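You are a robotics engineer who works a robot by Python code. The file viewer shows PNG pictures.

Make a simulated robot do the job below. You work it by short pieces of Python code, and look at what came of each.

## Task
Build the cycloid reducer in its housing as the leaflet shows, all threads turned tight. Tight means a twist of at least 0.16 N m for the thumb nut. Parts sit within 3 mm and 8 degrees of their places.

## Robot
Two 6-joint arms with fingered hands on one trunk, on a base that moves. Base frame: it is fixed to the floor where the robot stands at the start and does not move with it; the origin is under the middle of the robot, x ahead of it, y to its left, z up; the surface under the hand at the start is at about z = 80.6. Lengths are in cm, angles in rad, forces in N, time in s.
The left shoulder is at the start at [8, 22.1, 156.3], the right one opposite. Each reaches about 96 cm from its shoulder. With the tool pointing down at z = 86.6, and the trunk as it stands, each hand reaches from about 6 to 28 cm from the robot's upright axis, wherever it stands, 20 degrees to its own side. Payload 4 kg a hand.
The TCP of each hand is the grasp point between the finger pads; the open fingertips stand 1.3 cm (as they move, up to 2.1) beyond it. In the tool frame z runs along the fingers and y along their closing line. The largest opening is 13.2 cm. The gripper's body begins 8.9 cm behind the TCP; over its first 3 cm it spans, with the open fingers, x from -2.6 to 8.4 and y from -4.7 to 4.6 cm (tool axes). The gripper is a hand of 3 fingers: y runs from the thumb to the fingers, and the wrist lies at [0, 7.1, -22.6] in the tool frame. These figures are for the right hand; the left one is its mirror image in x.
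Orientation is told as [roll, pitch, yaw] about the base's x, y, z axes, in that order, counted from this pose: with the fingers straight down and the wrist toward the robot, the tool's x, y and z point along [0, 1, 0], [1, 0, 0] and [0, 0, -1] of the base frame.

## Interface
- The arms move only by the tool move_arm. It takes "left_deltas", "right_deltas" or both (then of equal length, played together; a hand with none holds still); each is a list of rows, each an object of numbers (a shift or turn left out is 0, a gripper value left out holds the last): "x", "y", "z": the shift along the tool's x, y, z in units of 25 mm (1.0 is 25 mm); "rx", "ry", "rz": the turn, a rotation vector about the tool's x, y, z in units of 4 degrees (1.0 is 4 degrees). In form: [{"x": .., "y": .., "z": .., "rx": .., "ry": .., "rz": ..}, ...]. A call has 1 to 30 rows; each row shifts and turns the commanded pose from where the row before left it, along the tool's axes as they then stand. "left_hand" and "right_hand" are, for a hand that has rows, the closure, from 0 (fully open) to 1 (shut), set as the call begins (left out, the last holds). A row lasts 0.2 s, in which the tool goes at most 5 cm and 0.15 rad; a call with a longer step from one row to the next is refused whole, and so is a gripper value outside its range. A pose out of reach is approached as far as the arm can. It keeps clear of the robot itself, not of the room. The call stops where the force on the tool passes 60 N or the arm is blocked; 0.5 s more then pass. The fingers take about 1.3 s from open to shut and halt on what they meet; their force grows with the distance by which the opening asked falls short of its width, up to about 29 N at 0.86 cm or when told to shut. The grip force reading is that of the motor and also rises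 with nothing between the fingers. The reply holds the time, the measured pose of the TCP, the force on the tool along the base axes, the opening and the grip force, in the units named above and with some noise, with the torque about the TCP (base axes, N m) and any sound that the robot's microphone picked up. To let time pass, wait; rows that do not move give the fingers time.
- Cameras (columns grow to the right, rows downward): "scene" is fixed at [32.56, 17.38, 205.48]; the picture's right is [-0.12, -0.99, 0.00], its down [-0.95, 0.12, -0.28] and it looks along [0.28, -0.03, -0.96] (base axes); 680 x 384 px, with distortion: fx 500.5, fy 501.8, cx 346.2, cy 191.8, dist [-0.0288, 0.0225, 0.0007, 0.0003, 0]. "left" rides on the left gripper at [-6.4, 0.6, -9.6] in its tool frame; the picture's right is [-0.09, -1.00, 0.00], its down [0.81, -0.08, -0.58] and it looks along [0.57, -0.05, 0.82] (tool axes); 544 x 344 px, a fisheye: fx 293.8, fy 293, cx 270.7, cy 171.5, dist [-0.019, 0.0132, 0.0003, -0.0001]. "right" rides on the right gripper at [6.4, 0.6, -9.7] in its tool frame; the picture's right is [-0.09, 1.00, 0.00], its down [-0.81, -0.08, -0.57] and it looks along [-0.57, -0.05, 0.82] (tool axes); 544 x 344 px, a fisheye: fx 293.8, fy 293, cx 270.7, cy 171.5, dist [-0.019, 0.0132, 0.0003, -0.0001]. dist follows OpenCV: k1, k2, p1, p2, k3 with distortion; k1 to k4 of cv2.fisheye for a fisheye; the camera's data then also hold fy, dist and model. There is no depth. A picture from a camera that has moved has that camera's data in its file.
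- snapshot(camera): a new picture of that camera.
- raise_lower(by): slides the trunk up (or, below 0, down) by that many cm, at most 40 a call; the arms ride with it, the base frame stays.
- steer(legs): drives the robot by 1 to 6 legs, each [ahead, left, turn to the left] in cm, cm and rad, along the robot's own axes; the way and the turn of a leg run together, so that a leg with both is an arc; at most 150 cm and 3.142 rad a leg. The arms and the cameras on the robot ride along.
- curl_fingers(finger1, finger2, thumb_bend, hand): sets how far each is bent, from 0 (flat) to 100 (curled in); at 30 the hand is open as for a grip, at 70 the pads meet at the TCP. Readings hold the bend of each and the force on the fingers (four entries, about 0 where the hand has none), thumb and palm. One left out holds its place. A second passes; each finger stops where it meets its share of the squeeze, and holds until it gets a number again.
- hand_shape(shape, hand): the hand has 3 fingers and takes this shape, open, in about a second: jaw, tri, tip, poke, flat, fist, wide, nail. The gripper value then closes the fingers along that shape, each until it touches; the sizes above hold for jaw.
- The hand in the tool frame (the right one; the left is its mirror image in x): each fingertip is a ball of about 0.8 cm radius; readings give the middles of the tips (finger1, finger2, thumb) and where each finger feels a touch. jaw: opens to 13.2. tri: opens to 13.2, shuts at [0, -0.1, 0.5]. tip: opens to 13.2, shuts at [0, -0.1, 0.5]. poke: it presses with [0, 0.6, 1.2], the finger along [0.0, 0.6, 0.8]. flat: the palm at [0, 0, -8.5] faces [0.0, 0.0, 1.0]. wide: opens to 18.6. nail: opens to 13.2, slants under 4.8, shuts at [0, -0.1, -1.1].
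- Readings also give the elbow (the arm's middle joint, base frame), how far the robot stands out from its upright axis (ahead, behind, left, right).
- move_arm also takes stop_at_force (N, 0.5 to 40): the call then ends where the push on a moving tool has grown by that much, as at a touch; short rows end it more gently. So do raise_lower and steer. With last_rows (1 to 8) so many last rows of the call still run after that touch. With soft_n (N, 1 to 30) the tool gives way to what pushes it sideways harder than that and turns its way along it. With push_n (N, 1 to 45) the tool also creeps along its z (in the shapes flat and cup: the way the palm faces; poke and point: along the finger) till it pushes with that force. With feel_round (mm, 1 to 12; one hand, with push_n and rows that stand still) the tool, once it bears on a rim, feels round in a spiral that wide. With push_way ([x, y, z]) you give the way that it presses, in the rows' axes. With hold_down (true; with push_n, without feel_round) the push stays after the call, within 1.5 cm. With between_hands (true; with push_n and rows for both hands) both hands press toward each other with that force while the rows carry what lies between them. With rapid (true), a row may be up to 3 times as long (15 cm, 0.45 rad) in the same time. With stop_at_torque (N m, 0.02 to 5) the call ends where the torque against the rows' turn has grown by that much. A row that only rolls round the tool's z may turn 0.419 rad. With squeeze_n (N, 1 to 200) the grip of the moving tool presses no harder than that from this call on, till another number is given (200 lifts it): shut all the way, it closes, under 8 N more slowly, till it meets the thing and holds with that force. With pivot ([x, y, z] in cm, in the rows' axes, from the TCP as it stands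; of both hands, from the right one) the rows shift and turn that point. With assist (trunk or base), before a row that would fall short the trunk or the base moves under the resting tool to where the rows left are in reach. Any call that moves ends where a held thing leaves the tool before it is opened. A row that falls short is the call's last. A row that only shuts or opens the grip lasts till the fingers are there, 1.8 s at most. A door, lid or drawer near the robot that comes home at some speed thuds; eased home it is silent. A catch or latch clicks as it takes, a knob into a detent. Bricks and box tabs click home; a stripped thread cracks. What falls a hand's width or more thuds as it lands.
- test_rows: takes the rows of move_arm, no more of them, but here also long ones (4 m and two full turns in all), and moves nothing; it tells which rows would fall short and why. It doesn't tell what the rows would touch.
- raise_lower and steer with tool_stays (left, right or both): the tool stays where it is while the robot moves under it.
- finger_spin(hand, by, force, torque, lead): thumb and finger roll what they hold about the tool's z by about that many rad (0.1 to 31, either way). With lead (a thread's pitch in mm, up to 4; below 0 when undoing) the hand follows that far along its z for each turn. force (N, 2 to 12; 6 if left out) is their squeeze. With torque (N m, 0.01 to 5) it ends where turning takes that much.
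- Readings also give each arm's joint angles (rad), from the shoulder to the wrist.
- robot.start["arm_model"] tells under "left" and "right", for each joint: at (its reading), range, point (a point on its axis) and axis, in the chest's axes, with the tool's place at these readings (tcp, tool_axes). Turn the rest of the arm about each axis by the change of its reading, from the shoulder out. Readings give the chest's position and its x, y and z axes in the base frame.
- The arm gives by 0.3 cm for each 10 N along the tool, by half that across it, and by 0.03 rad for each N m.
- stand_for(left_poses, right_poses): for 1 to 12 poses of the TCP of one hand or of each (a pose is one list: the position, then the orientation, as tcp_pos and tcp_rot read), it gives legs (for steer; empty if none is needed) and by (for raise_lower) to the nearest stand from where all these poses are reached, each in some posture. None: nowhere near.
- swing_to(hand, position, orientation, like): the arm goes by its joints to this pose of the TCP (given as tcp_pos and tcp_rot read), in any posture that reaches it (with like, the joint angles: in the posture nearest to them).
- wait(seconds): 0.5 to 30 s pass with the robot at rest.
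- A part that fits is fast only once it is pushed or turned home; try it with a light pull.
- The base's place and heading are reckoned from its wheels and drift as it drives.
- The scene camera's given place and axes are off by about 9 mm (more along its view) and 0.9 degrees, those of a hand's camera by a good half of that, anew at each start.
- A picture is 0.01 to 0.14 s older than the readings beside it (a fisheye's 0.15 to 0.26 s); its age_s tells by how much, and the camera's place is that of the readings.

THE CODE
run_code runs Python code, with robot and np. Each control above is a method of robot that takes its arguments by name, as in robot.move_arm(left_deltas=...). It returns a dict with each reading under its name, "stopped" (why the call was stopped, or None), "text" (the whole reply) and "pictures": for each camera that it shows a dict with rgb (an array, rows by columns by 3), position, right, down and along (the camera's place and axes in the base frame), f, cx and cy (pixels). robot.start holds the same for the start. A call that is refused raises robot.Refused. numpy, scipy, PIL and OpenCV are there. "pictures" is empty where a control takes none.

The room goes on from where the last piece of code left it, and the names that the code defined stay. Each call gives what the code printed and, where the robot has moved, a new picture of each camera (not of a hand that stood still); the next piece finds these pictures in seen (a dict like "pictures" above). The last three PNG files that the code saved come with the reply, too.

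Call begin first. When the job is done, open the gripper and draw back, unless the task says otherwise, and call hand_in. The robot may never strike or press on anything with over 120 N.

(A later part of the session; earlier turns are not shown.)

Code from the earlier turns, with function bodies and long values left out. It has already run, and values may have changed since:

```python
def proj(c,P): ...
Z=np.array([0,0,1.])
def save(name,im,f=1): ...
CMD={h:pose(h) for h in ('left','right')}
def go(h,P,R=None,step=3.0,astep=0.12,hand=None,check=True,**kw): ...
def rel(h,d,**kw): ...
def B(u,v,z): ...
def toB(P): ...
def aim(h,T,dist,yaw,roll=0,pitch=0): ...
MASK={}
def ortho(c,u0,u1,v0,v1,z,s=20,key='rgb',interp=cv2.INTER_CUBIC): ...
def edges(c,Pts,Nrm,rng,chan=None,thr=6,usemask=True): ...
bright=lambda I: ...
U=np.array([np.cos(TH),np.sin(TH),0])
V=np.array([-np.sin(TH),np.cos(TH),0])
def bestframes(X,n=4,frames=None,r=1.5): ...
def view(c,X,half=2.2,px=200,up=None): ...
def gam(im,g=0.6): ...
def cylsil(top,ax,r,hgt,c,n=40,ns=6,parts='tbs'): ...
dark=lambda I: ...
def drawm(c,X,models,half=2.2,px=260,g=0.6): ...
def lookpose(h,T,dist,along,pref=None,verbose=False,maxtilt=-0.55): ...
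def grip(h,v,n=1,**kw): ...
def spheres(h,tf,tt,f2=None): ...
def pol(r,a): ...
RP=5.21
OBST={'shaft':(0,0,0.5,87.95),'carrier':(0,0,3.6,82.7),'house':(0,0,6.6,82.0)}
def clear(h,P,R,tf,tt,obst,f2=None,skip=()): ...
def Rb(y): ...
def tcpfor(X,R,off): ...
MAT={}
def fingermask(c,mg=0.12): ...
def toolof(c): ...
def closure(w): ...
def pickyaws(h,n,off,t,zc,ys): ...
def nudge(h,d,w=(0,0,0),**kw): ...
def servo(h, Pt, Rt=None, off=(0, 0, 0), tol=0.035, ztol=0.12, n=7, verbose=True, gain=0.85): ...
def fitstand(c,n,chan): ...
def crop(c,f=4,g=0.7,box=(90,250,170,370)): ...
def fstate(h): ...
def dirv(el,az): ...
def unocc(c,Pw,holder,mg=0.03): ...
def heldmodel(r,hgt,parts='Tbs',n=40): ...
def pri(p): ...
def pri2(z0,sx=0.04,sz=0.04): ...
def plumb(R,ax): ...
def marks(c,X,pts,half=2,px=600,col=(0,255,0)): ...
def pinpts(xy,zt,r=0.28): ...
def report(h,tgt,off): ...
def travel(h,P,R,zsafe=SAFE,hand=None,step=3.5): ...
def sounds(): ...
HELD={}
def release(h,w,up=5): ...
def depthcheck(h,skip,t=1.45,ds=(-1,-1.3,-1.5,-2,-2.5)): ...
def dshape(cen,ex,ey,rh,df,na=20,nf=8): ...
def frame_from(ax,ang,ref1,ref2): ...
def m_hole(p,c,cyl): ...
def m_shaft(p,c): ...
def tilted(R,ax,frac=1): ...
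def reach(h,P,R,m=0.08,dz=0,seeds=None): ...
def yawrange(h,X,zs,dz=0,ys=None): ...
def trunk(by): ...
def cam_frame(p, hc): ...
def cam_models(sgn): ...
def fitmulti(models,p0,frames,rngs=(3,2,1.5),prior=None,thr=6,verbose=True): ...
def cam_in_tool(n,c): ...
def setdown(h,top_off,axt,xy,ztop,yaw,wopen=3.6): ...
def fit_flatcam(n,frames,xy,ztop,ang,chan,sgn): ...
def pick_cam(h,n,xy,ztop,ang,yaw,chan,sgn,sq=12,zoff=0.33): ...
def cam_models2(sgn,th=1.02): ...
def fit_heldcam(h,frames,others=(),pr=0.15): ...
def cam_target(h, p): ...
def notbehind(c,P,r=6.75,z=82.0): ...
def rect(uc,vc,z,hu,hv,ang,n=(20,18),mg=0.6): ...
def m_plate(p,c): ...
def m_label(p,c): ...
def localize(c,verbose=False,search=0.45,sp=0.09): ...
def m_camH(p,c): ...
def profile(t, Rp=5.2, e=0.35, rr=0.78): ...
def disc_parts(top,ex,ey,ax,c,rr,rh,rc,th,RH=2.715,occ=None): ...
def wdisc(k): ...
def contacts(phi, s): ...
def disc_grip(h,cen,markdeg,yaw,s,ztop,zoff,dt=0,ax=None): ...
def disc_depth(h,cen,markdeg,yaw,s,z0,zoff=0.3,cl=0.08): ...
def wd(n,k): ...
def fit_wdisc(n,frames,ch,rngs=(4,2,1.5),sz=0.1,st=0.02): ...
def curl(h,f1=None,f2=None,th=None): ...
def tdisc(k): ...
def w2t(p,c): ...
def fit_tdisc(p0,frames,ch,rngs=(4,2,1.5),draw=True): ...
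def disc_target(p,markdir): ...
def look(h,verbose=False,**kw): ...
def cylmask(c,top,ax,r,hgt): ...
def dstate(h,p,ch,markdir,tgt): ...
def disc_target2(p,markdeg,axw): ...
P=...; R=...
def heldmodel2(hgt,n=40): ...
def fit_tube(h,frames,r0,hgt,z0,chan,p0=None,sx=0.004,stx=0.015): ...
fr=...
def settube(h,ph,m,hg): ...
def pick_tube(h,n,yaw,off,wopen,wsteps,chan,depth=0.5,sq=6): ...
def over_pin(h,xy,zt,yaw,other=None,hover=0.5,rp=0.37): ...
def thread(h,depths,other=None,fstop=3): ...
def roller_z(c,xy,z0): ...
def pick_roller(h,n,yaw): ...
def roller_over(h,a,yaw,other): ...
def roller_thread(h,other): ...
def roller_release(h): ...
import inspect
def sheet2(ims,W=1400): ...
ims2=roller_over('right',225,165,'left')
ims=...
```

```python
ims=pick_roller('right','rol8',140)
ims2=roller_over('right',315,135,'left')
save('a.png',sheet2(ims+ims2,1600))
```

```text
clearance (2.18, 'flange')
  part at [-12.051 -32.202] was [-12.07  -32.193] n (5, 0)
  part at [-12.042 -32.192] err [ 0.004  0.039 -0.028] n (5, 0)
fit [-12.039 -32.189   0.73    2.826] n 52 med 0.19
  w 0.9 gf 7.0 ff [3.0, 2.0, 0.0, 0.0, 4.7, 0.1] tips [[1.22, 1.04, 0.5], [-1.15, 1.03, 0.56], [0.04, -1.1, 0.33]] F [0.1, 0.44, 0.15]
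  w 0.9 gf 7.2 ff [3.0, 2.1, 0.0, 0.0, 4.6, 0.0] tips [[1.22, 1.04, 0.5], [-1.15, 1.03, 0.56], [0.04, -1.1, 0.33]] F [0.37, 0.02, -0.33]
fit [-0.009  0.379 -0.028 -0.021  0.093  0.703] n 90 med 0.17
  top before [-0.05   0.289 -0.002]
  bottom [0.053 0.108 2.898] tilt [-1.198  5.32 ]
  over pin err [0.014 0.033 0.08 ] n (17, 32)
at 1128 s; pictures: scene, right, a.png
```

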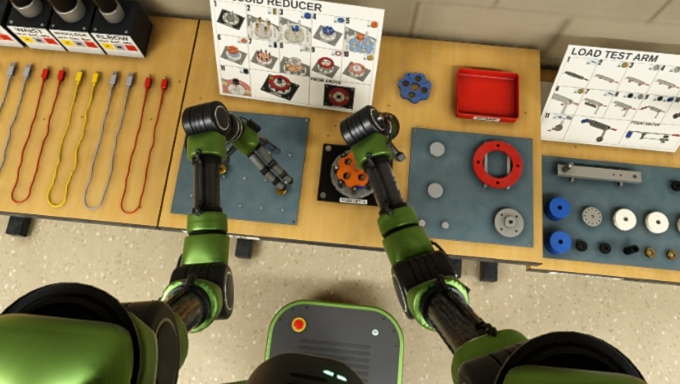

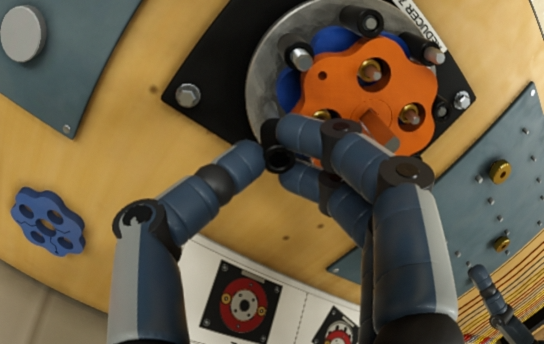

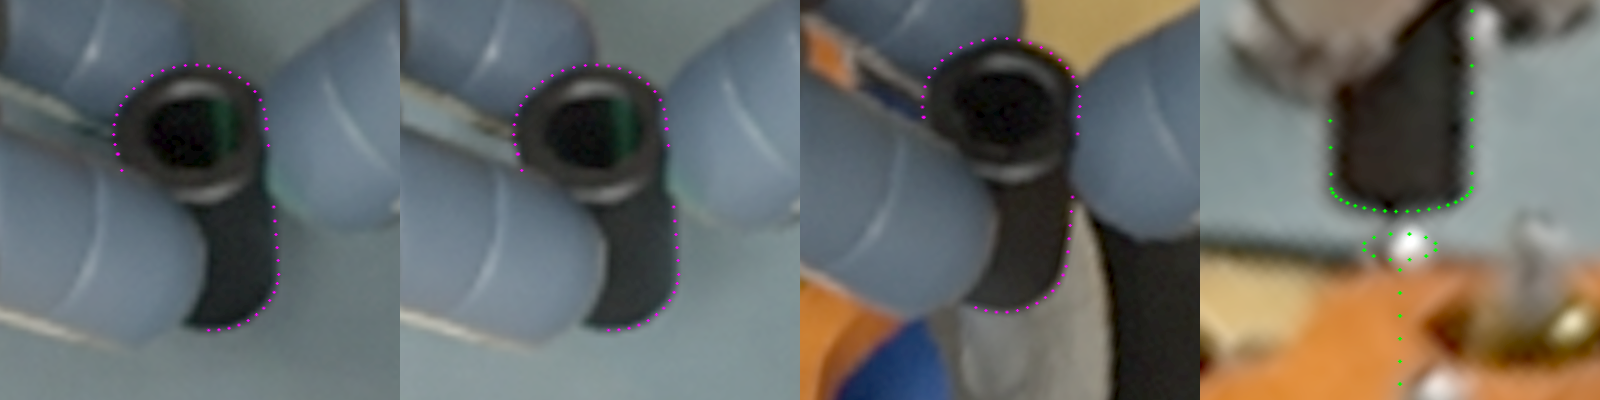

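```python
ims=roller_thread('right','left')
print('ok',HELD['right']['ok'])
if HELD['right']['ok']:
    ims=list(ims)+roller_release('right')
save('a.png',sheet2(ims,2000),0.7)
```

```text
err uvz [-0.143  0.063  0.143] F [-0.55, 0.27, 0.63] ff [3.7, 2.5, 0.0, 0.0, 4.7, 0.0] w 0.92
  shift in hand [-0.    -0.049 -0.018 -0.026 -0.061 -0.001]
  err uvz [-0.113  0.008  0.593] F [-0.59, 0.02, 0.3] ff [3.8, 2.6, 0.0, 0.0, 4.9, 0.1] w 0.92
  shift in hand [-0.    -0.041  0.009 -0.029 -0.049 -0.   ]
  err uvz [0.015 0.069 1.184] F [0.02, 0.62, 0.31] ff [3.4, 3.3, 0.0, 0.0, 4.5, 0.0] w 0.93
  shift in hand [-0.    -0.02   0.012  0.023 -0.044 -0.   ]
ok True
  w 1.57 gf 0.0 ff [0.0, 0.0, 0.0, 0.0, 0.0, 0.0] tips [[1.21, 1.71, 0.54], [-1.22, 1.64, 0.61], [0.06, -1.71, 0.37]] F [0.24, -0.11, -0.34]
fit [-0.045 -0.002 85.085] n 63 med 0.32
at 1141 s; pictures: scene, right, a.png
```

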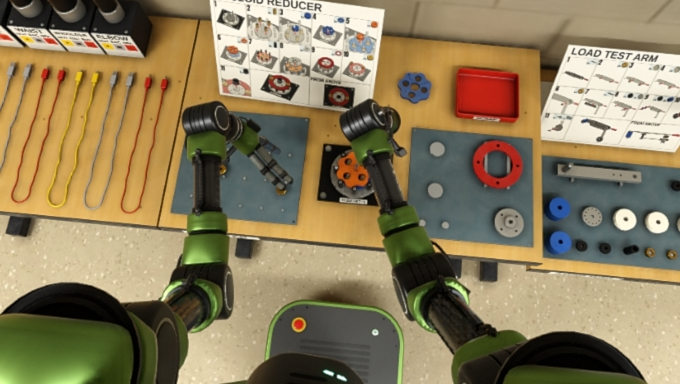

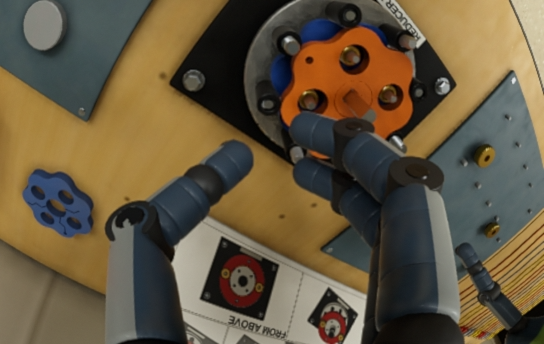

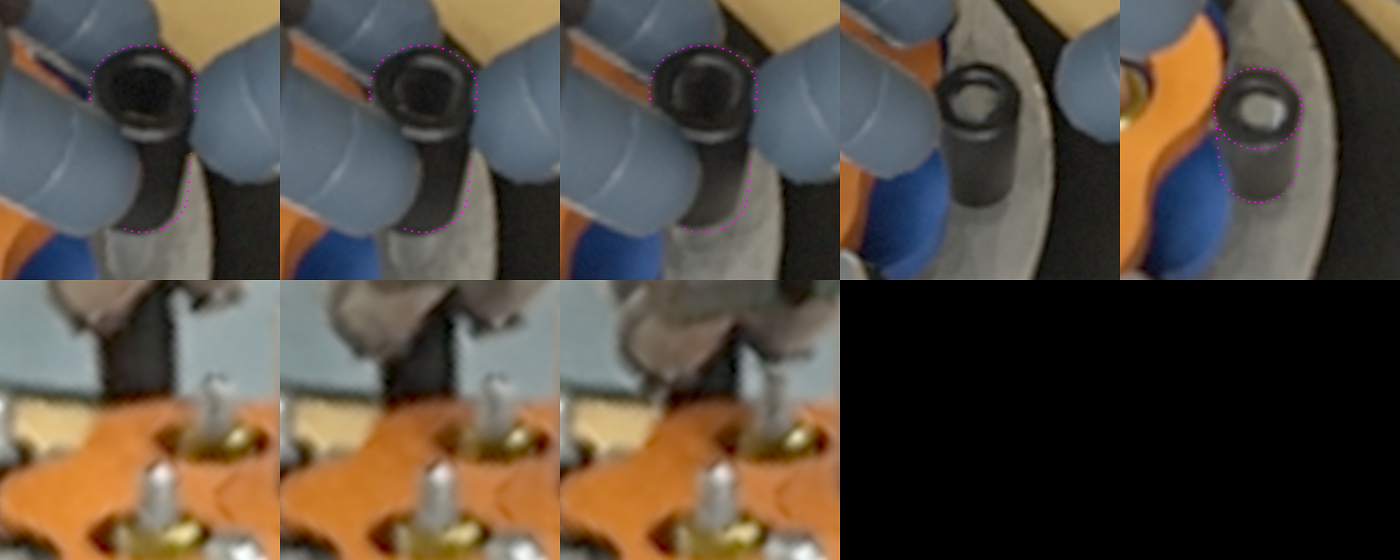

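```python
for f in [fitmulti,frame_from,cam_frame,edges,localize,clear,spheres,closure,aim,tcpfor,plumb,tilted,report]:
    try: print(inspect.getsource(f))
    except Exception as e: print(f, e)
print(MAT); print(OBST)
rel('right',[0,0,2],step=1)
P,R=lookpose('right',B(0,0,85),16,dirv(75,100))
print(toB(P))
go('right',P,R,hand=0)
cA=look('right'); print(cA['nloc'])
save('a.png',sheet2([gam(ortho(cA,-8,8,-8,8,85,s=45)),gam(view(look('left'),B(0,0,84),8,720)[0])],1500))
```

```text
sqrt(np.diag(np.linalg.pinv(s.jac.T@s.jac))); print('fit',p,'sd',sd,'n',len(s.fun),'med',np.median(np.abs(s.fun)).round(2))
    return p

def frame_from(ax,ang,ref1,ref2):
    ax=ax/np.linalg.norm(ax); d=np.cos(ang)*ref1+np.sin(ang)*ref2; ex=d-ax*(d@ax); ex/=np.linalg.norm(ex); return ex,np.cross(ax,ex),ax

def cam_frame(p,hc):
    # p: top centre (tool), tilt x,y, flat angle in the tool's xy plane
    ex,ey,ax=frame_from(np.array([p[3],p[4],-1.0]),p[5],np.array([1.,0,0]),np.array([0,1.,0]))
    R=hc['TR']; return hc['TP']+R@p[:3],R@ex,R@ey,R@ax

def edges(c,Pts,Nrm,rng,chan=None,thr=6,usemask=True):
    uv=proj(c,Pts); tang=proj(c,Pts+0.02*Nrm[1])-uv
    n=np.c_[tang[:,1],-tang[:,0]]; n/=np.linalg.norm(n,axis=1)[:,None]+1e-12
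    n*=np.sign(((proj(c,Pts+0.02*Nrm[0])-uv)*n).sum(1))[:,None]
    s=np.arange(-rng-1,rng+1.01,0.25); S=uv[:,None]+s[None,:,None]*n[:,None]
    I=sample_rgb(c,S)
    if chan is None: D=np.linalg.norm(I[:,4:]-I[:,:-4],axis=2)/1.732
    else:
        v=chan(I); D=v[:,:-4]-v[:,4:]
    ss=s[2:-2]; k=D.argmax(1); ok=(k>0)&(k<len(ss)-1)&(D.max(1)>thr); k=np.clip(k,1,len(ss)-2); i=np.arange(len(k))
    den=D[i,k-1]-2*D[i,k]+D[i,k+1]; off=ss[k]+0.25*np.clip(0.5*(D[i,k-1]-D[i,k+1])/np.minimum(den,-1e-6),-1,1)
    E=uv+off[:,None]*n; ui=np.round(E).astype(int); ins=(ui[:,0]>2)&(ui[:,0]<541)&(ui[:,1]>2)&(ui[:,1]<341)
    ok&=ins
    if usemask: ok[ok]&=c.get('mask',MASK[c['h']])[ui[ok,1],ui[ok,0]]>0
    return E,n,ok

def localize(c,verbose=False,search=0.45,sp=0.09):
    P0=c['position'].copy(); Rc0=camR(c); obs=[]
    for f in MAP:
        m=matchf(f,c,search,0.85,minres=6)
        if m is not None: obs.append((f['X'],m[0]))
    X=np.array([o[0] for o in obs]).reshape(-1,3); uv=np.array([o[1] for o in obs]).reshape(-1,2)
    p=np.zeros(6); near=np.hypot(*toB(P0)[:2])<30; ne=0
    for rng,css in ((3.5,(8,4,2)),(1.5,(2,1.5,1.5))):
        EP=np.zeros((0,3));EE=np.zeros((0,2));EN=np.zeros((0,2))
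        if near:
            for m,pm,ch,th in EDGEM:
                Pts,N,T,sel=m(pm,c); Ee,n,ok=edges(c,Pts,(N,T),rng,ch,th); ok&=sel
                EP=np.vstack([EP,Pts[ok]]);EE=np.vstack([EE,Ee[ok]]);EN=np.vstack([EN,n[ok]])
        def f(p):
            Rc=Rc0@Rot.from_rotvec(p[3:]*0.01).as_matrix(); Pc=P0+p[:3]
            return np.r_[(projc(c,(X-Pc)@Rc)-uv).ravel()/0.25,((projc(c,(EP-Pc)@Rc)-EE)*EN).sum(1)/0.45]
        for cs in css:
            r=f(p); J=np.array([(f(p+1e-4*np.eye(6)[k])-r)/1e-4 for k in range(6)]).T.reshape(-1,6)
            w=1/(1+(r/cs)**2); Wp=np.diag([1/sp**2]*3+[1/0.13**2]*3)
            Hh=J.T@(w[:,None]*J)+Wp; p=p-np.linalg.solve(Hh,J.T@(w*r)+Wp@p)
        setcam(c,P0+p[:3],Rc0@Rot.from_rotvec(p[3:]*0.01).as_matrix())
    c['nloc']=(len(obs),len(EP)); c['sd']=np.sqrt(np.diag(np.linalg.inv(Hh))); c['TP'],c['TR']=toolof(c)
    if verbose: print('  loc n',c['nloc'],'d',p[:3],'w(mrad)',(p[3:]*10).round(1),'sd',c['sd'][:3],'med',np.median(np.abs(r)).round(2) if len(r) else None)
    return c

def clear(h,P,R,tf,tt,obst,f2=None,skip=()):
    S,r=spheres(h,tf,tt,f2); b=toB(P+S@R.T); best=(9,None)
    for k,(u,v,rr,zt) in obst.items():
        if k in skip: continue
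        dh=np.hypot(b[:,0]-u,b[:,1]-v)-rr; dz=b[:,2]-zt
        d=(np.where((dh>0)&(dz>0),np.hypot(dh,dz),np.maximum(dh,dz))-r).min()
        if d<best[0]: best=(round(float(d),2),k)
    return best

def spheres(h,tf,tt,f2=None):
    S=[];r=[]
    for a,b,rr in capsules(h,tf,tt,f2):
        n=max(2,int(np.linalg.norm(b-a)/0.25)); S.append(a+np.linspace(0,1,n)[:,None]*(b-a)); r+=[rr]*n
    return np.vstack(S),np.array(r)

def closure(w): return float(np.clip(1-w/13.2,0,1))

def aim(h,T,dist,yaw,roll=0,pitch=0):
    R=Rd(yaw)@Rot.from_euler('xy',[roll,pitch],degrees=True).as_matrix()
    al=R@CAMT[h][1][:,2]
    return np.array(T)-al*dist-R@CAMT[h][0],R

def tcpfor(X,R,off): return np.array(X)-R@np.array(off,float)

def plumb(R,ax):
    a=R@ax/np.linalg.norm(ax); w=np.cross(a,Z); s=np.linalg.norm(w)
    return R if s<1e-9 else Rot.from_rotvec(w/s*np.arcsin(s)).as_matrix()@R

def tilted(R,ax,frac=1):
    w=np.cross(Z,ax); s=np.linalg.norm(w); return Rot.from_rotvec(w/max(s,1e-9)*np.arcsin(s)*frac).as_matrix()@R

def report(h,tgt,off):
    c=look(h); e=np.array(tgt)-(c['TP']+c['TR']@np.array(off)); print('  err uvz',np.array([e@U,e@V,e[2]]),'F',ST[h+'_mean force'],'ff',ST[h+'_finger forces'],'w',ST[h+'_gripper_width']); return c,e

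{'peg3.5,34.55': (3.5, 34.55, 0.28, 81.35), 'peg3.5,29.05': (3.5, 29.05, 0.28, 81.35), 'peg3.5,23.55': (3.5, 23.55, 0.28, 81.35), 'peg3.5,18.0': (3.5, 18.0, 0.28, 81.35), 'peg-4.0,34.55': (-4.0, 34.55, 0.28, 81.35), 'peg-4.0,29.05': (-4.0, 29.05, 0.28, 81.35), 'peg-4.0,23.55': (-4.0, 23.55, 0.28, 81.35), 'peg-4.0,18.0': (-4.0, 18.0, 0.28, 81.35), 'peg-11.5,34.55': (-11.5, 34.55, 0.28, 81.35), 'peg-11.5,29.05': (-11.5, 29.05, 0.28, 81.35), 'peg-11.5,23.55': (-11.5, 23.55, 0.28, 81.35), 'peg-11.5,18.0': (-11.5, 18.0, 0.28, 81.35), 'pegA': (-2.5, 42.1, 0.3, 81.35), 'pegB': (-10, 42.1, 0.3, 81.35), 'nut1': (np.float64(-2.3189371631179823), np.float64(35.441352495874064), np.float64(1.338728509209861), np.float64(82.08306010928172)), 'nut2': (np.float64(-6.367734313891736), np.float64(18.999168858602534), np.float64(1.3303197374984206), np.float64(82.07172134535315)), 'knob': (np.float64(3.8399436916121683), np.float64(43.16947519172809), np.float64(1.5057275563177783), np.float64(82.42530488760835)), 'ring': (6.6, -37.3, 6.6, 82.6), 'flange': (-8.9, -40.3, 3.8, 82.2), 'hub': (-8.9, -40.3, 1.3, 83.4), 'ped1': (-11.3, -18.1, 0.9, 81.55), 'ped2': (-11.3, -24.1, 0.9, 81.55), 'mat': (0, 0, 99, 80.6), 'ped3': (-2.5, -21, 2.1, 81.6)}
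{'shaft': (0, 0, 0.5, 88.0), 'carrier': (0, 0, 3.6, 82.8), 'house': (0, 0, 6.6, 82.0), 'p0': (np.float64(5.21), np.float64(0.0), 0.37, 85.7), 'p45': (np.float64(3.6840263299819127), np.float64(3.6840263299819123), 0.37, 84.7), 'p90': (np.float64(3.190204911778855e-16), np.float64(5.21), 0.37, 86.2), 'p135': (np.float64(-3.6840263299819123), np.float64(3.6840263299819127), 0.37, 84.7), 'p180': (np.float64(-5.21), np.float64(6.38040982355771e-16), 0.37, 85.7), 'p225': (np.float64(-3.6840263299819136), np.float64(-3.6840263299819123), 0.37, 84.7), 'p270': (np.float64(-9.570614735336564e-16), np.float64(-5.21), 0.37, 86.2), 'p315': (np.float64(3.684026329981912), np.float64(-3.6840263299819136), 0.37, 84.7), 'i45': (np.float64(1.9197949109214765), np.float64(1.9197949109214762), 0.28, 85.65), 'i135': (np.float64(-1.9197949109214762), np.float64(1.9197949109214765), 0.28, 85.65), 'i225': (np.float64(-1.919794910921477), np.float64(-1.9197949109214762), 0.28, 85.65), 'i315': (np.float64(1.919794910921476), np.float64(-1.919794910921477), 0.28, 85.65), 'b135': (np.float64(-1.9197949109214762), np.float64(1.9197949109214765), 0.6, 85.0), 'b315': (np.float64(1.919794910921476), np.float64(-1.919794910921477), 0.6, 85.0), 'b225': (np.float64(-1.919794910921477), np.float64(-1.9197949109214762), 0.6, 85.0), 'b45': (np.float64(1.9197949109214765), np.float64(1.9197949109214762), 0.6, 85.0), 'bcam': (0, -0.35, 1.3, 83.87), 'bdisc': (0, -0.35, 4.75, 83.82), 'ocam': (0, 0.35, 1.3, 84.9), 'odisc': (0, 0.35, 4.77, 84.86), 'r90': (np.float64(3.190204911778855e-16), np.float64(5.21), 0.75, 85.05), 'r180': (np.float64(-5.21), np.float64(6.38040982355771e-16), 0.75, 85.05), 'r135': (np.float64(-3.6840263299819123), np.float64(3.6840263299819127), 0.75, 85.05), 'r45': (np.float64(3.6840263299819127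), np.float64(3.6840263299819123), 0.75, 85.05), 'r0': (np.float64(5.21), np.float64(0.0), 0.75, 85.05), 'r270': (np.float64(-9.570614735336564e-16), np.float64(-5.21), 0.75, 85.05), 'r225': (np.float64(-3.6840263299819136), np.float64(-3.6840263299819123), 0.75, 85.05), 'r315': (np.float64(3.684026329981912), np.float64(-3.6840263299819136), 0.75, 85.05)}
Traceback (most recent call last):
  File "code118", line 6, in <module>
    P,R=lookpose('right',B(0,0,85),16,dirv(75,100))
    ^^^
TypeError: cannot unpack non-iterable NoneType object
at 1142 s; pictures: scene, right
```

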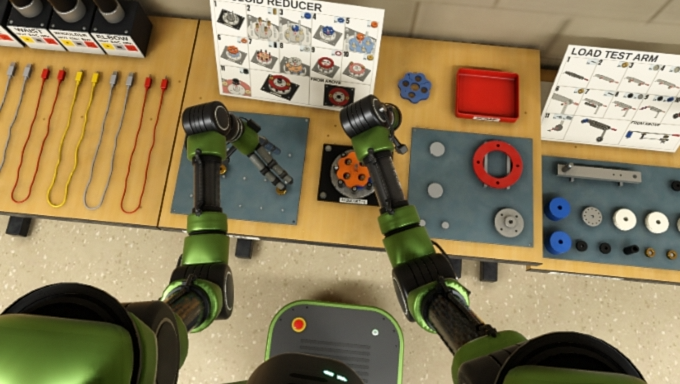

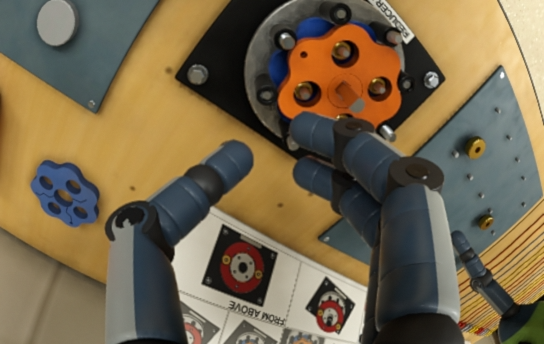

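```python
go('right',B(0,-2,93),Rb(140),hand=0)
cA=look('right'); print(cA['nloc'])
cL=look('left')
save('a.png',sheet2([gam(view(cA,B(0,0,84),8,720)[0]),gam(view(cL,B(0,0,84),8,720)[0])],1500))
for a in range(0,360,45):
    p,im=roller_z(cA,pol(RP,a),85.0); print(a,p)
```

```text
(34, 88)
fit [-0.002  0.076 84.984] n 40 med 0.3
0 [-0.002  0.076 84.984]
fit [-0.063  0.003 84.685] n 30 med 0.68
45 [-0.063  0.003 84.685]
fit [ 0.118 -0.    84.853] n 27 med 0.45
90 [ 0.118 -0.    84.853]
fit [ 0.006 -0.    84.979] n 37 med 0.26
135 [ 0.006 -0.    84.979]
fit [ 0.038 -0.004 85.124] n 61 med 0.22
180 [ 0.038 -0.004 85.124]
fit [ 0.011 -0.018 85.024] n 62 med 0.24
225 [ 0.011 -0.018 85.024]
fit [-0.001 -0.012 84.888] n 61 med 0.22
270 [-0.001 -0.012 84.888]
fit [-0.182 -0.004 85.203] n 46 med 0.28
315 [-0.182 -0.004 85.203]
at 1144 s; pictures: scene, right, a.png
```

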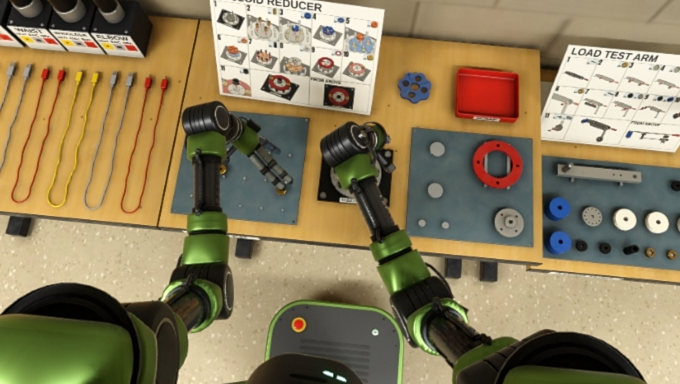

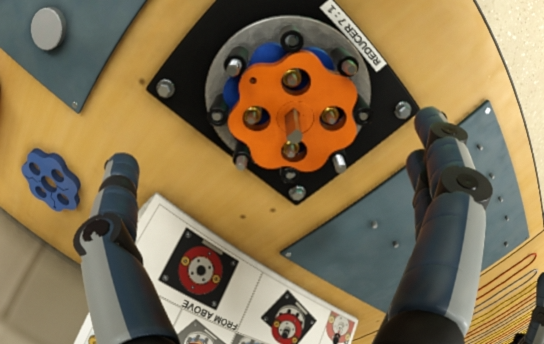

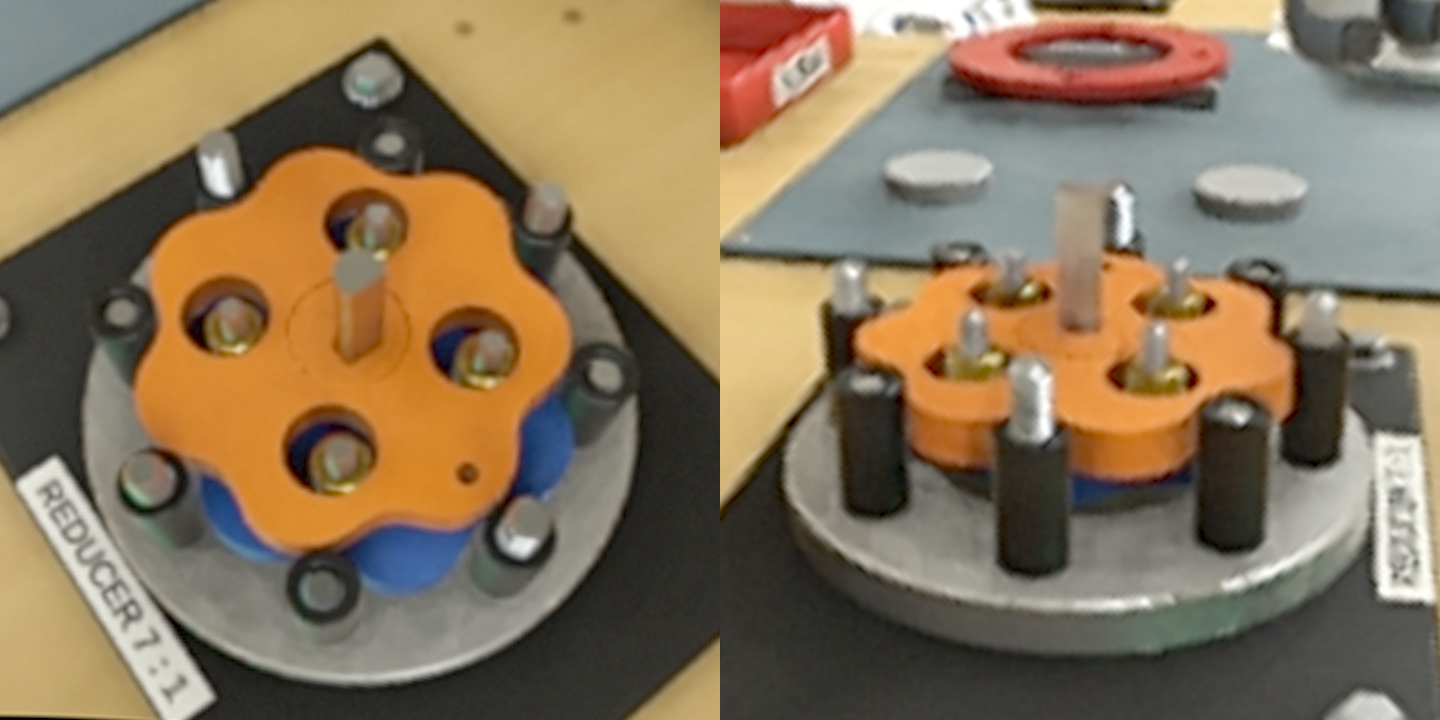

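```python
FL=B(-8.9,-40.3,82.2)
print(yawrange('right',B(-8.9,-40.3,83.5)) if 'yawrange' in globals() else '')
fr=[]
go('right',B(-8.9,-40.3,92),Rb(135)); 
go('right',B(-8.9,-40.3,86.5),Rb(135),step=2); fr.append(look('right'))
go('right',B(-8.9,-40.3,86.5),Rb(75),step=2); fr.append(look('right'))
print([c['nloc'] for c in fr])
save('a.png',sheet2([gam(view(c,FL,5,700)[0]) for c in fr],1500))
```

```text
Traceback (most recent call last):
  File "code120", line 2, in <module>
    print(yawrange('right',B(-8.9,-40.3,83.5)) if 'yawrange' in globals() else '')
          ~~~~~~~~^^^^^^^^^^^^^^^^^^^^^^^^^^^^
TypeError: yawrange() missing 1 required positional argument: 'zs'
at 1144 s; pictures: none, as the robot has not moved
```

```python
fr=[]
go('right',B(-8.9,-40.3,92),Rb(135)); 
go('right',B(-8.9,-40.3,86.5),Rb(135),step=2); fr.append(look('right'))
go('right',B(-8.9,-40.3,86.5),Rb(75),step=2); fr.append(look('right'))
print([c['nloc'] for c in fr])
save('a.png',sheet2([gam(view(c,FL,5,700)[0]) for c in fr],1500))
```

```text
[(7, 0), (10, 0)]
at 1152 s; pictures: scene, right, a.png
```

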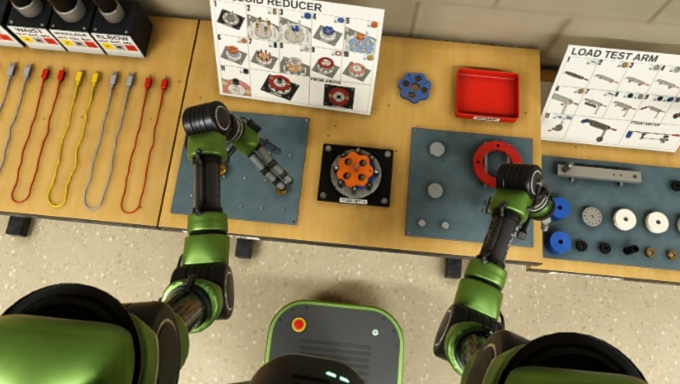

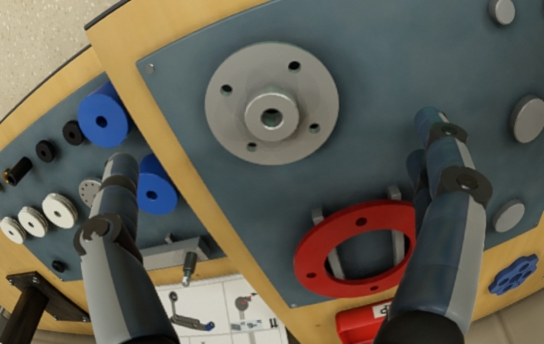

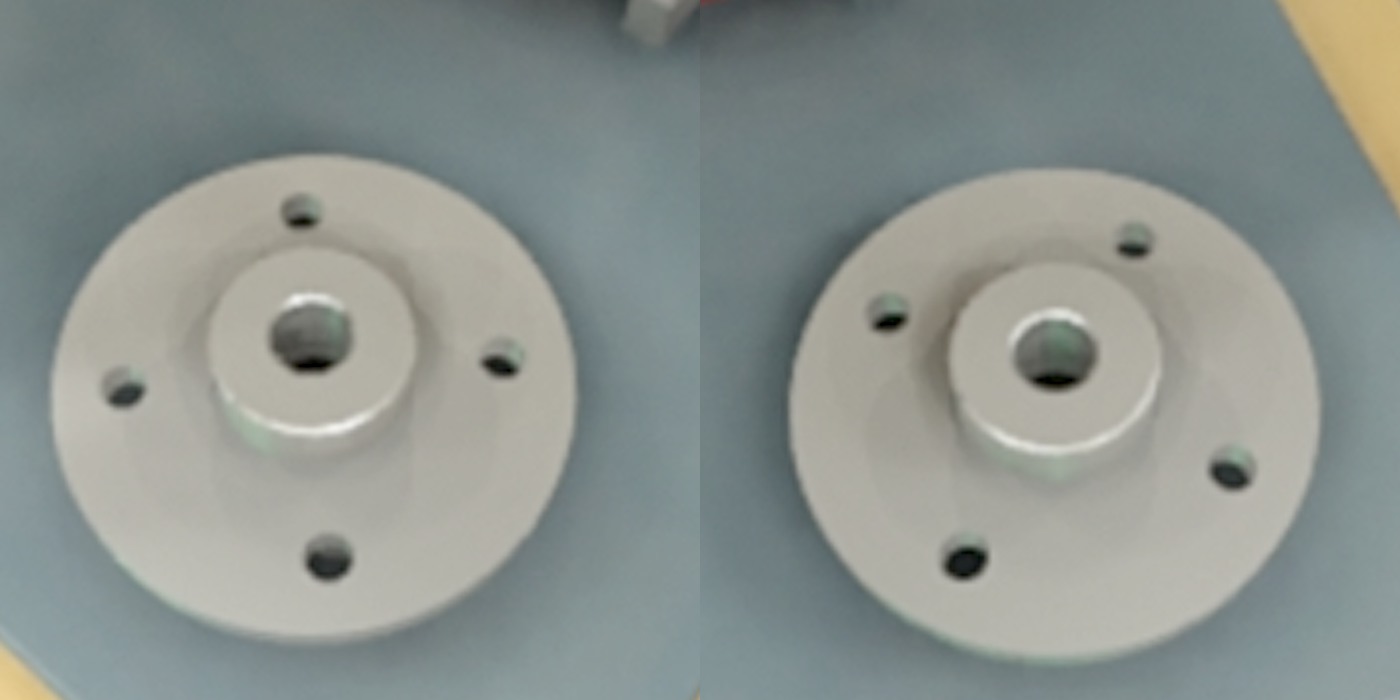

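```python
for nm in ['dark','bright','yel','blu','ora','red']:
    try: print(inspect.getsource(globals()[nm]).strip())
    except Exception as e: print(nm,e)
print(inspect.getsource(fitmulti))
go('right',B(-8.9,-40.3,86.5),Rb(150),step=2); fr.append(look('right'))
lp=lookpose('right',FL,20,dirv(25,-20),maxtilt=-0.4)
print(lp and toB(lp[0]))
if lp:
    go('right',*lp); fr.append(look('right'))
print([c['nloc'] for c in fr])
save('a.png',sheet2([gam(view(c,FL,5,700)[0]) for c in fr[2:]],1500))
```

```text
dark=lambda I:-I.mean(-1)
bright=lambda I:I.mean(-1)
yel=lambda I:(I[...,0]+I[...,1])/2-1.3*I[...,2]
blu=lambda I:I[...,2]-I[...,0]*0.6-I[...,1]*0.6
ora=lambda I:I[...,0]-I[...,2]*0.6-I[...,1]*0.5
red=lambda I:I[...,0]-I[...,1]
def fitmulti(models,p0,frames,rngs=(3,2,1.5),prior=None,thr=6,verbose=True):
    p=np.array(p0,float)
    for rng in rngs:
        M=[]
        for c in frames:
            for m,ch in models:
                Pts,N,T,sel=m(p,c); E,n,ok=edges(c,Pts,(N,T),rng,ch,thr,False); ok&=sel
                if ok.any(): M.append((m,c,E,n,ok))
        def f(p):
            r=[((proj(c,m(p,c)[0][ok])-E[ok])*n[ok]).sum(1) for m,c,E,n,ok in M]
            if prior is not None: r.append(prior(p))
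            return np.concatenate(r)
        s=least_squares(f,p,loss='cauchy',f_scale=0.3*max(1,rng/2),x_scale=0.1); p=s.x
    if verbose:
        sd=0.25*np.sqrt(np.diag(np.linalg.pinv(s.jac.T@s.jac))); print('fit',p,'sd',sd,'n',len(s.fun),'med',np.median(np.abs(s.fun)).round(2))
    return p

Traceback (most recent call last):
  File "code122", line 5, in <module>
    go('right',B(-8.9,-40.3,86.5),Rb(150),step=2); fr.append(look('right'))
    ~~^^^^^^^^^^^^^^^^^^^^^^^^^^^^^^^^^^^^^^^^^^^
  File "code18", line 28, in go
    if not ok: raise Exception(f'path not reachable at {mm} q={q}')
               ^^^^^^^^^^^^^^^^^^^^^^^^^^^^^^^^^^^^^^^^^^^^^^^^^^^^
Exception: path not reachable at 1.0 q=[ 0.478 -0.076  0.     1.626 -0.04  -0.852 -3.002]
at 1152 s; pictures: none, as the robot has not moved
```

```python
lp=None
for el,az in [(25,-40),(25,-60),(28,-20),(30,-90),(35,-45)]:
    lp=lookpose('right',FL,20,dirv(el,az),maxtilt=-0.4)
    if lp: print(el,az,toB(lp[0])); break
if lp:
    go('right',B(-8.9,-40.3,90),CMD['right'][1]); go('right',*lp); fr.append(look('right'))
print([c['nloc'] for c in fr])
def flange_parts(top,ex,ey,ax,c,Ro,th,rh,RH,rhub,hh,rb):
    out={}
    out['rim']=cylsil(top,ax,Ro,th,c,n=64,parts='tb')
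    # hide rim points behind the hub
    a=np.arange(14)*2*np.pi/14; n=np.outer(np.cos(a),ex)+np.outer(np.sin(a),ey)
    Ps=np.vstack([top+RH*(np.cos(k)*ex+np.sin(k)*ey)+rh*n for k in np.arange(4)*np.pi/2]); Ns=np.tile(n,(4,1))
    def vis(P):
        d=c['position']-P; s=np.clip(((top+ax*hh-P)@ax)/(d@ax),0,1); ok=np.ones(len(P),bool)
        for t in (0.33,0.66,1):
            Q=P+d*(s*t)[:,None]-top; Q=Q-np.outer(Q@ax,ax); ok&=np.linalg.norm(Q,axis=1)>rhub+0.12
        return ok
    out['holes']=(Ps,Ns,np.cross(ax,Ns),vis(Ps))
    r=out['rim']; out['rim']=r[:3]+(r[3]&vis(r[0]),)
    out['hub']=cylsil(top+ax*hh,ax,rhub,hh,c,n=32,parts='ts')
    a=np.arange(20)*2*np.pi/20; n=np.outer(np.cos(a),ex)+np.outer(np.sin(a),ey)
    out['bore']=(top+ax*hh+rb*n,n,np.cross(ax,n),np.ones(20,bool))
    return out
def wfl(k):
    def m(p,c):
        ex,ey,ax=frame_from(Z,p[3],U,V); r=flange_parts(B(*p[:3]),ex,ey,ax,c,*p[4:11])[k]
        uv=np.clip(np.round(proj(c,r[0])).astype(int),0,[543,343]); return r[:3]+(r[3]&(c['mask'][uv[:,1],uv[:,0]]>0),)
    return m
p0=np.array([-8.9,-40.3,82.15,np.radians(45),3.7,0.6,0.33,2.715,1.4,1.15,0.56])
save('a.png',sheet2([drawm(c,FL,[wfl(k)(p0,c) for k in ('rim','holes','hub','bore')],5,600) for c in fr],1800))
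```

```text
[(7, 0), (10, 0)]
at 1152 s; pictures: a.png
```

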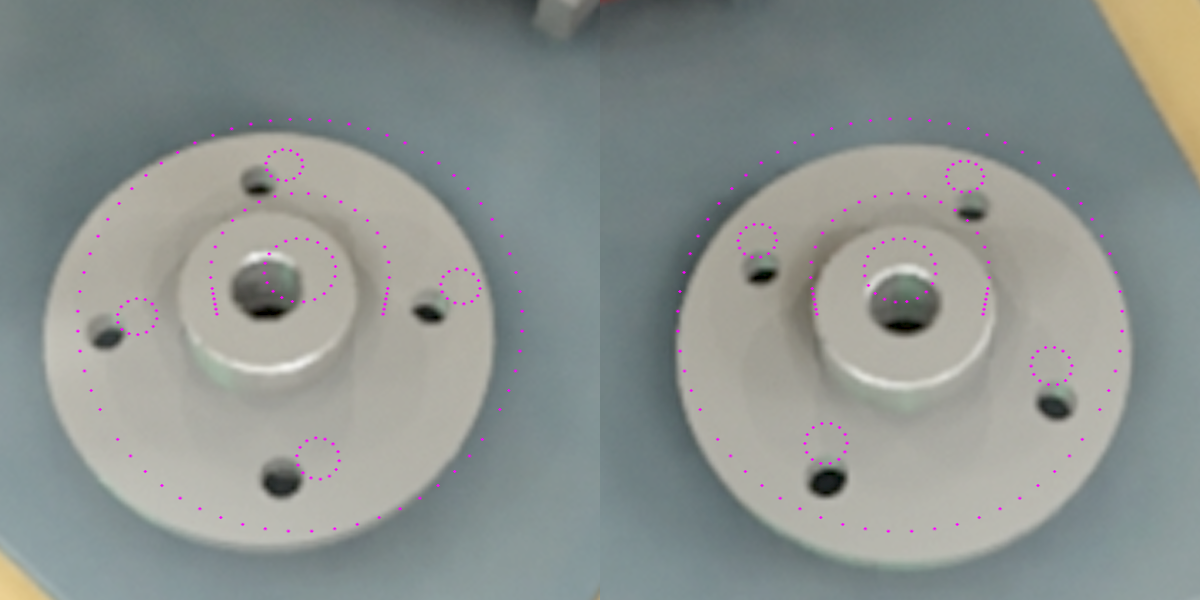

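```python
p0[:2]=[-9.5,-40.2]
FM=[(wfl('rim'),None),(wfl('holes'),dark),(wfl('bore'),dark),(wfl('hub'),bright)]
pr=lambda p:np.r_[(p[2]-82.15)/0.3,(p[5]-0.6)/0.2,(p[7]-2.715)/0.05,(p[9]-1.15)/0.3]
p1=fitmulti(FM[:1],p0,fr,rngs=(8,5,3),prior=lambda p:(p[2:]-p0[2:])/0.02)
bf=bestframes(FL)
print(len(bf),[ (c['h'],np.linalg.norm(c['position']-FL).round(1),np.degrees(np.arcsin((c['position']-FL)[2]/np.linalg.norm(c['position']-FL))).round()) for c in bf])
for c in bf:
    if 'mask' not in c: c['mask']=MASK[c['h']]
pF=fitmulti(FM,p1,fr+bf,rngs=(4,2,1.5),prior=pr,thr=4); print(np.degrees(pF[3]))
save('a.png',sheet2([drawm(c,B(*pF[:3]),[wfl(k)(pF,c) for k in ('rim','holes','hub','bore')],5,500) for c in fr+bf[:4]],1500))
```

```text
fit [ -9.514 -40.145  82.252   0.785   3.688   0.      0.33    2.715   1.4     1.15    0.56 ] sd [0.004 0.002 0.012 0.005 0.004 0.037 0.005 0.005 0.005 0.005 0.005] n 137 med 0.15
4 [('right', np.float64(23.5), np.float64(68.0)), ('right', np.float64(24.1), np.float64(51.0)), ('right', np.float64(25.1), np.float64(54.0)), ('right', np.float64(28.0), np.float64(61.0))]
fit [ -9.503 -40.139  82.218   0.767   3.7     0.047   0.31    2.694   1.361   1.133   0.537] sd [0.002 0.002 0.004 0.001 0.002 0.011 0.002 0.002 0.004 0.006 0.003] n 993 med 0.16
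43.94018498425853
at 1152 s; pictures: a.png
```

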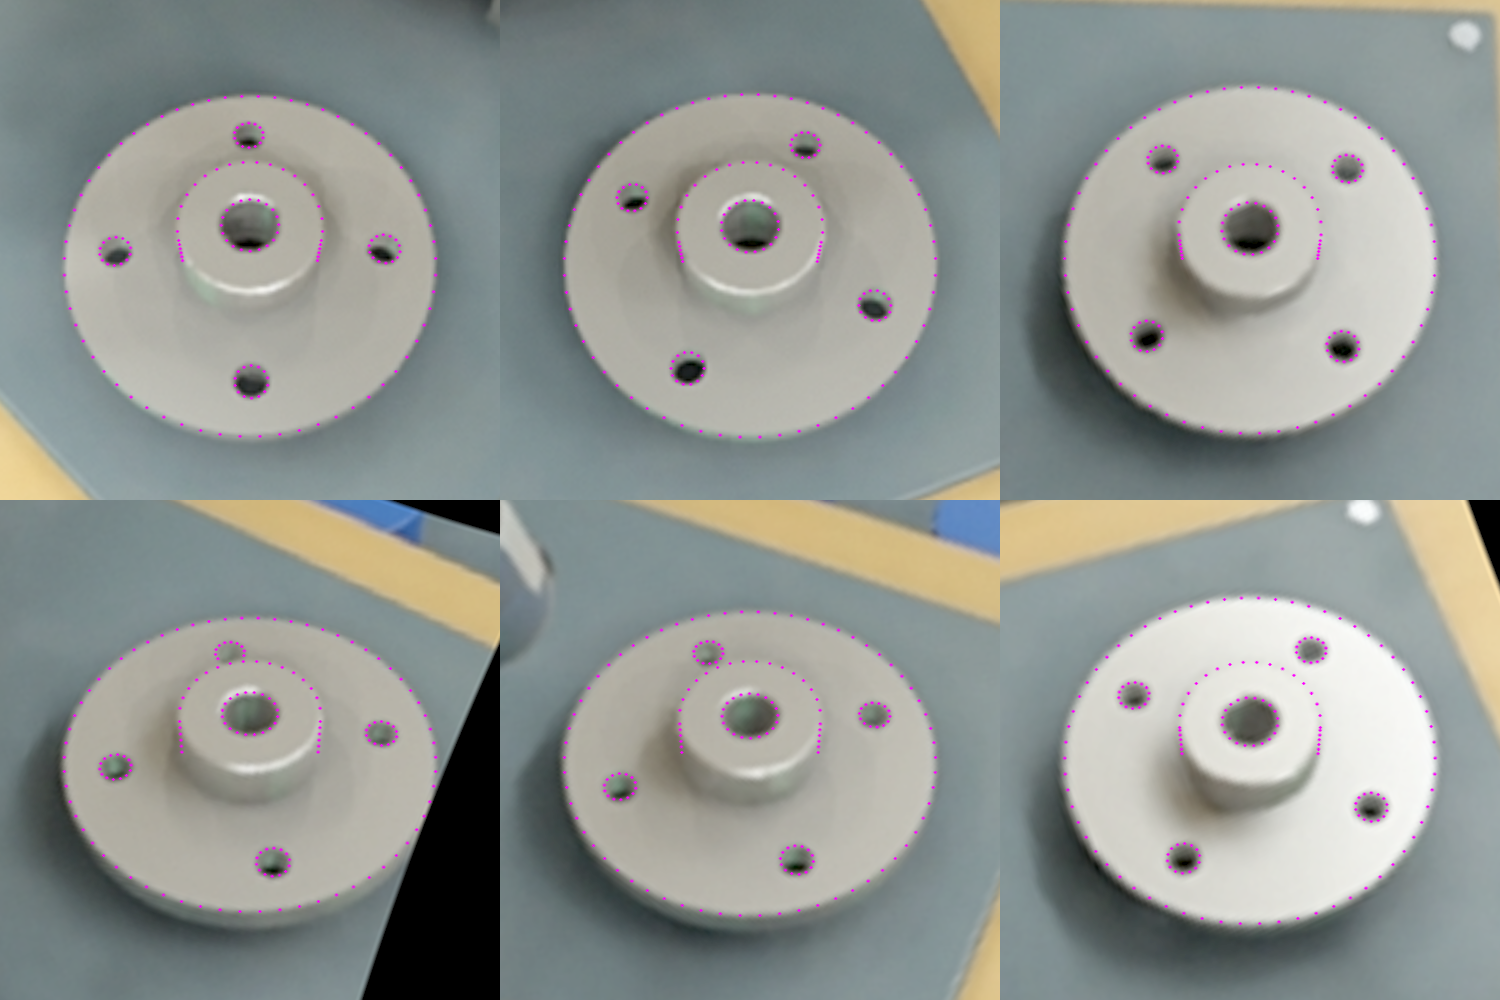

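```python
h='right'; R=Rb(134); oF=np.array([0,0.19,0.47])
HUBX=B(pF[0],pF[1],pF[2]+0.95)
go(h,B(-9.5,-40.1,87),R,hand=closure(3.7))
c,e=servo(h,HUBX+Z*1.5,R,oF,tol=0.06,ztol=0.2,n=4); fstate(h)
save('a.png',drawm(c,B(*pF[:3]),[wfl(k)(pF,c) for k in ('rim','holes','hub','bore')],5,700))
```

```text
  servo 0 err uvz [ 0.116 -0.247 -1.714] w [0.001 0.    0.001] n (4, 0)
  servo 1 err uvz [-0.044 -0.102 -0.074] w [-0.001 -0.     0.002] n (4, 0)
  servo 2 err uvz [-0.033  0.02  -0.036] w [-0.001 -0.001  0.002] n (4, 0)
  w 3.8 gf 0.1 ff [0.0, 0.1, 0.1, 0.0, 0.1, 0.0] tips [[1.22, 2.61, 0.45], [-1.19, 2.59, 0.46], [-0.07, -2.78, 0.41]] F [0.04, 0.01, 0.15]
at 1157 s; pictures: scene, right, a.png
```

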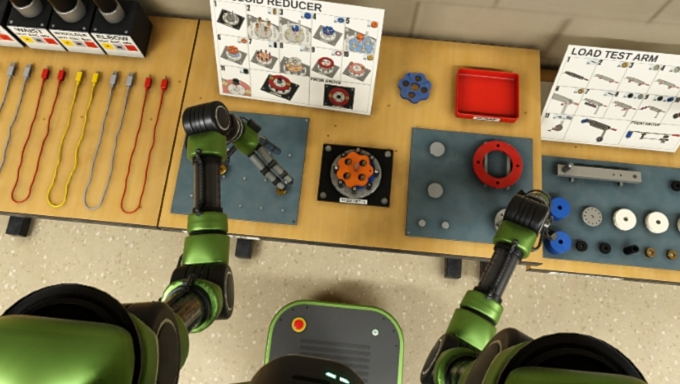

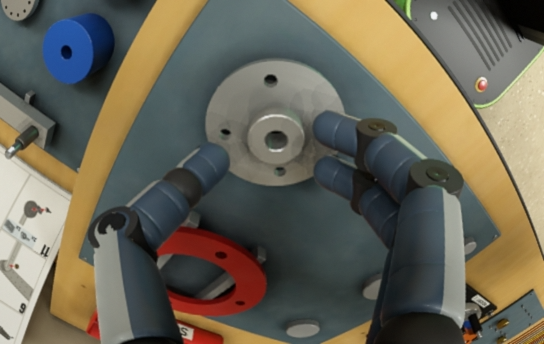

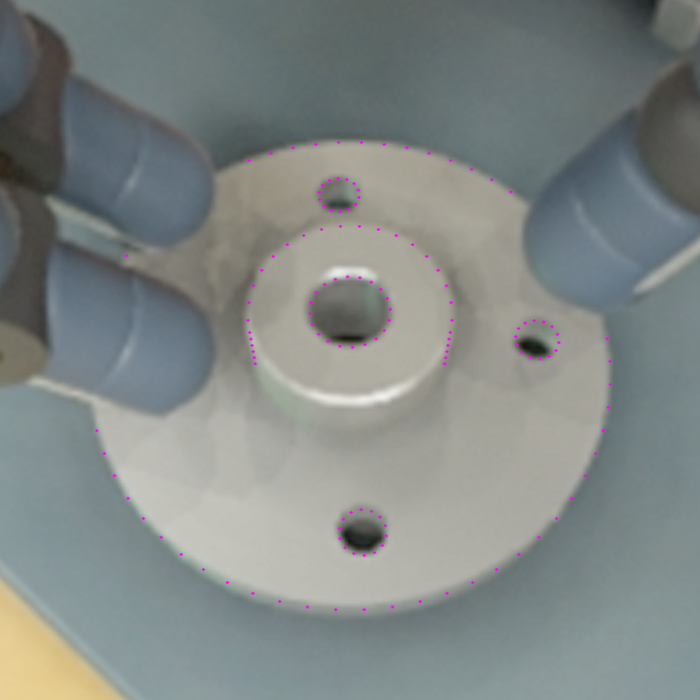

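```python
def fit_wfl(c,p,verbose=True):
    q=fitmulti([(lambda k,c,m=m:m(np.r_[k[0],k[1],p[2],k[2],p[4:]],c),ch) for m,ch in FM],[p[0],p[1],p[3]],[c],rngs=(3,1.5),thr=4,verbose=verbose)
    return np.r_[q[0],q[1],p[2],q[2],p[4:]]
grip(h,closure(3.3),n=2); fstate(h)
c=look(h); p=fit_wfl(c,pF)
oP=np.array([0,0.19,1.36]); X=B(*p[:3])
c,e=servo(h,X+Z*0.45,R,oP,tol=0.05,ztol=0.12,n=5)
p=fit_wfl(c,p); X=B(*p[:3]); e=X-c['TP']-c['TR']@oP
r=rel(h,e,step=0.08,stop_at_force=1.5); print(r['stopped']); c,e=report(h,X,oP)
p=fit_wfl(c,p)
save('a.png',drawm(c,B(*p[:3]),[wfl(k)(p,c) for k in ('rim','holes','hub','bore')],5,700))
```

```text
w 3.36 gf 0.1 ff [0.0, 0.0, 0.0, 0.0, 0.1, 0.1] tips [[1.2, 2.48, 0.53], [-1.19, 2.41, 0.59], [-0.02, -2.53, 0.46]] F [0.02, -0.02, -0.08]
fit [ -9.481 -40.114   0.765] sd [0.004 0.003 0.002] n 130 med 0.33
  servo 0 err uvz [-0.013  0.042 -1.138] w [-0.001 -0.001  0.002] n (4, 0)
  servo 1 err uvz [ 0.118 -0.046  0.038] w [-0.001 -0.001  0.002] n (4, 0)
  servo 2 err uvz [0.012 0.075 0.007] w [-0.001 -0.001  0.002] n (4, 0)
  servo 3 err uvz [-0.041  0.01   0.046] w [-0.001 -0.     0.002] n (4, 0)
fit [ -9.498 -40.122   0.766] sd [0.003 0.003 0.003] n 120 med 0.27
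None
  err uvz [ 0.001 -0.041 -0.089] F [-0.47, 0.36, -0.46] ff [0.0, 0.0, 0.0, 0.0, 0.0, 0.0] w 3.42
fit [ -9.495 -40.117   0.767] sd [0.004 0.003 0.002] n 117 med 0.34
at 1164 s; pictures: scene, right, a.png
```

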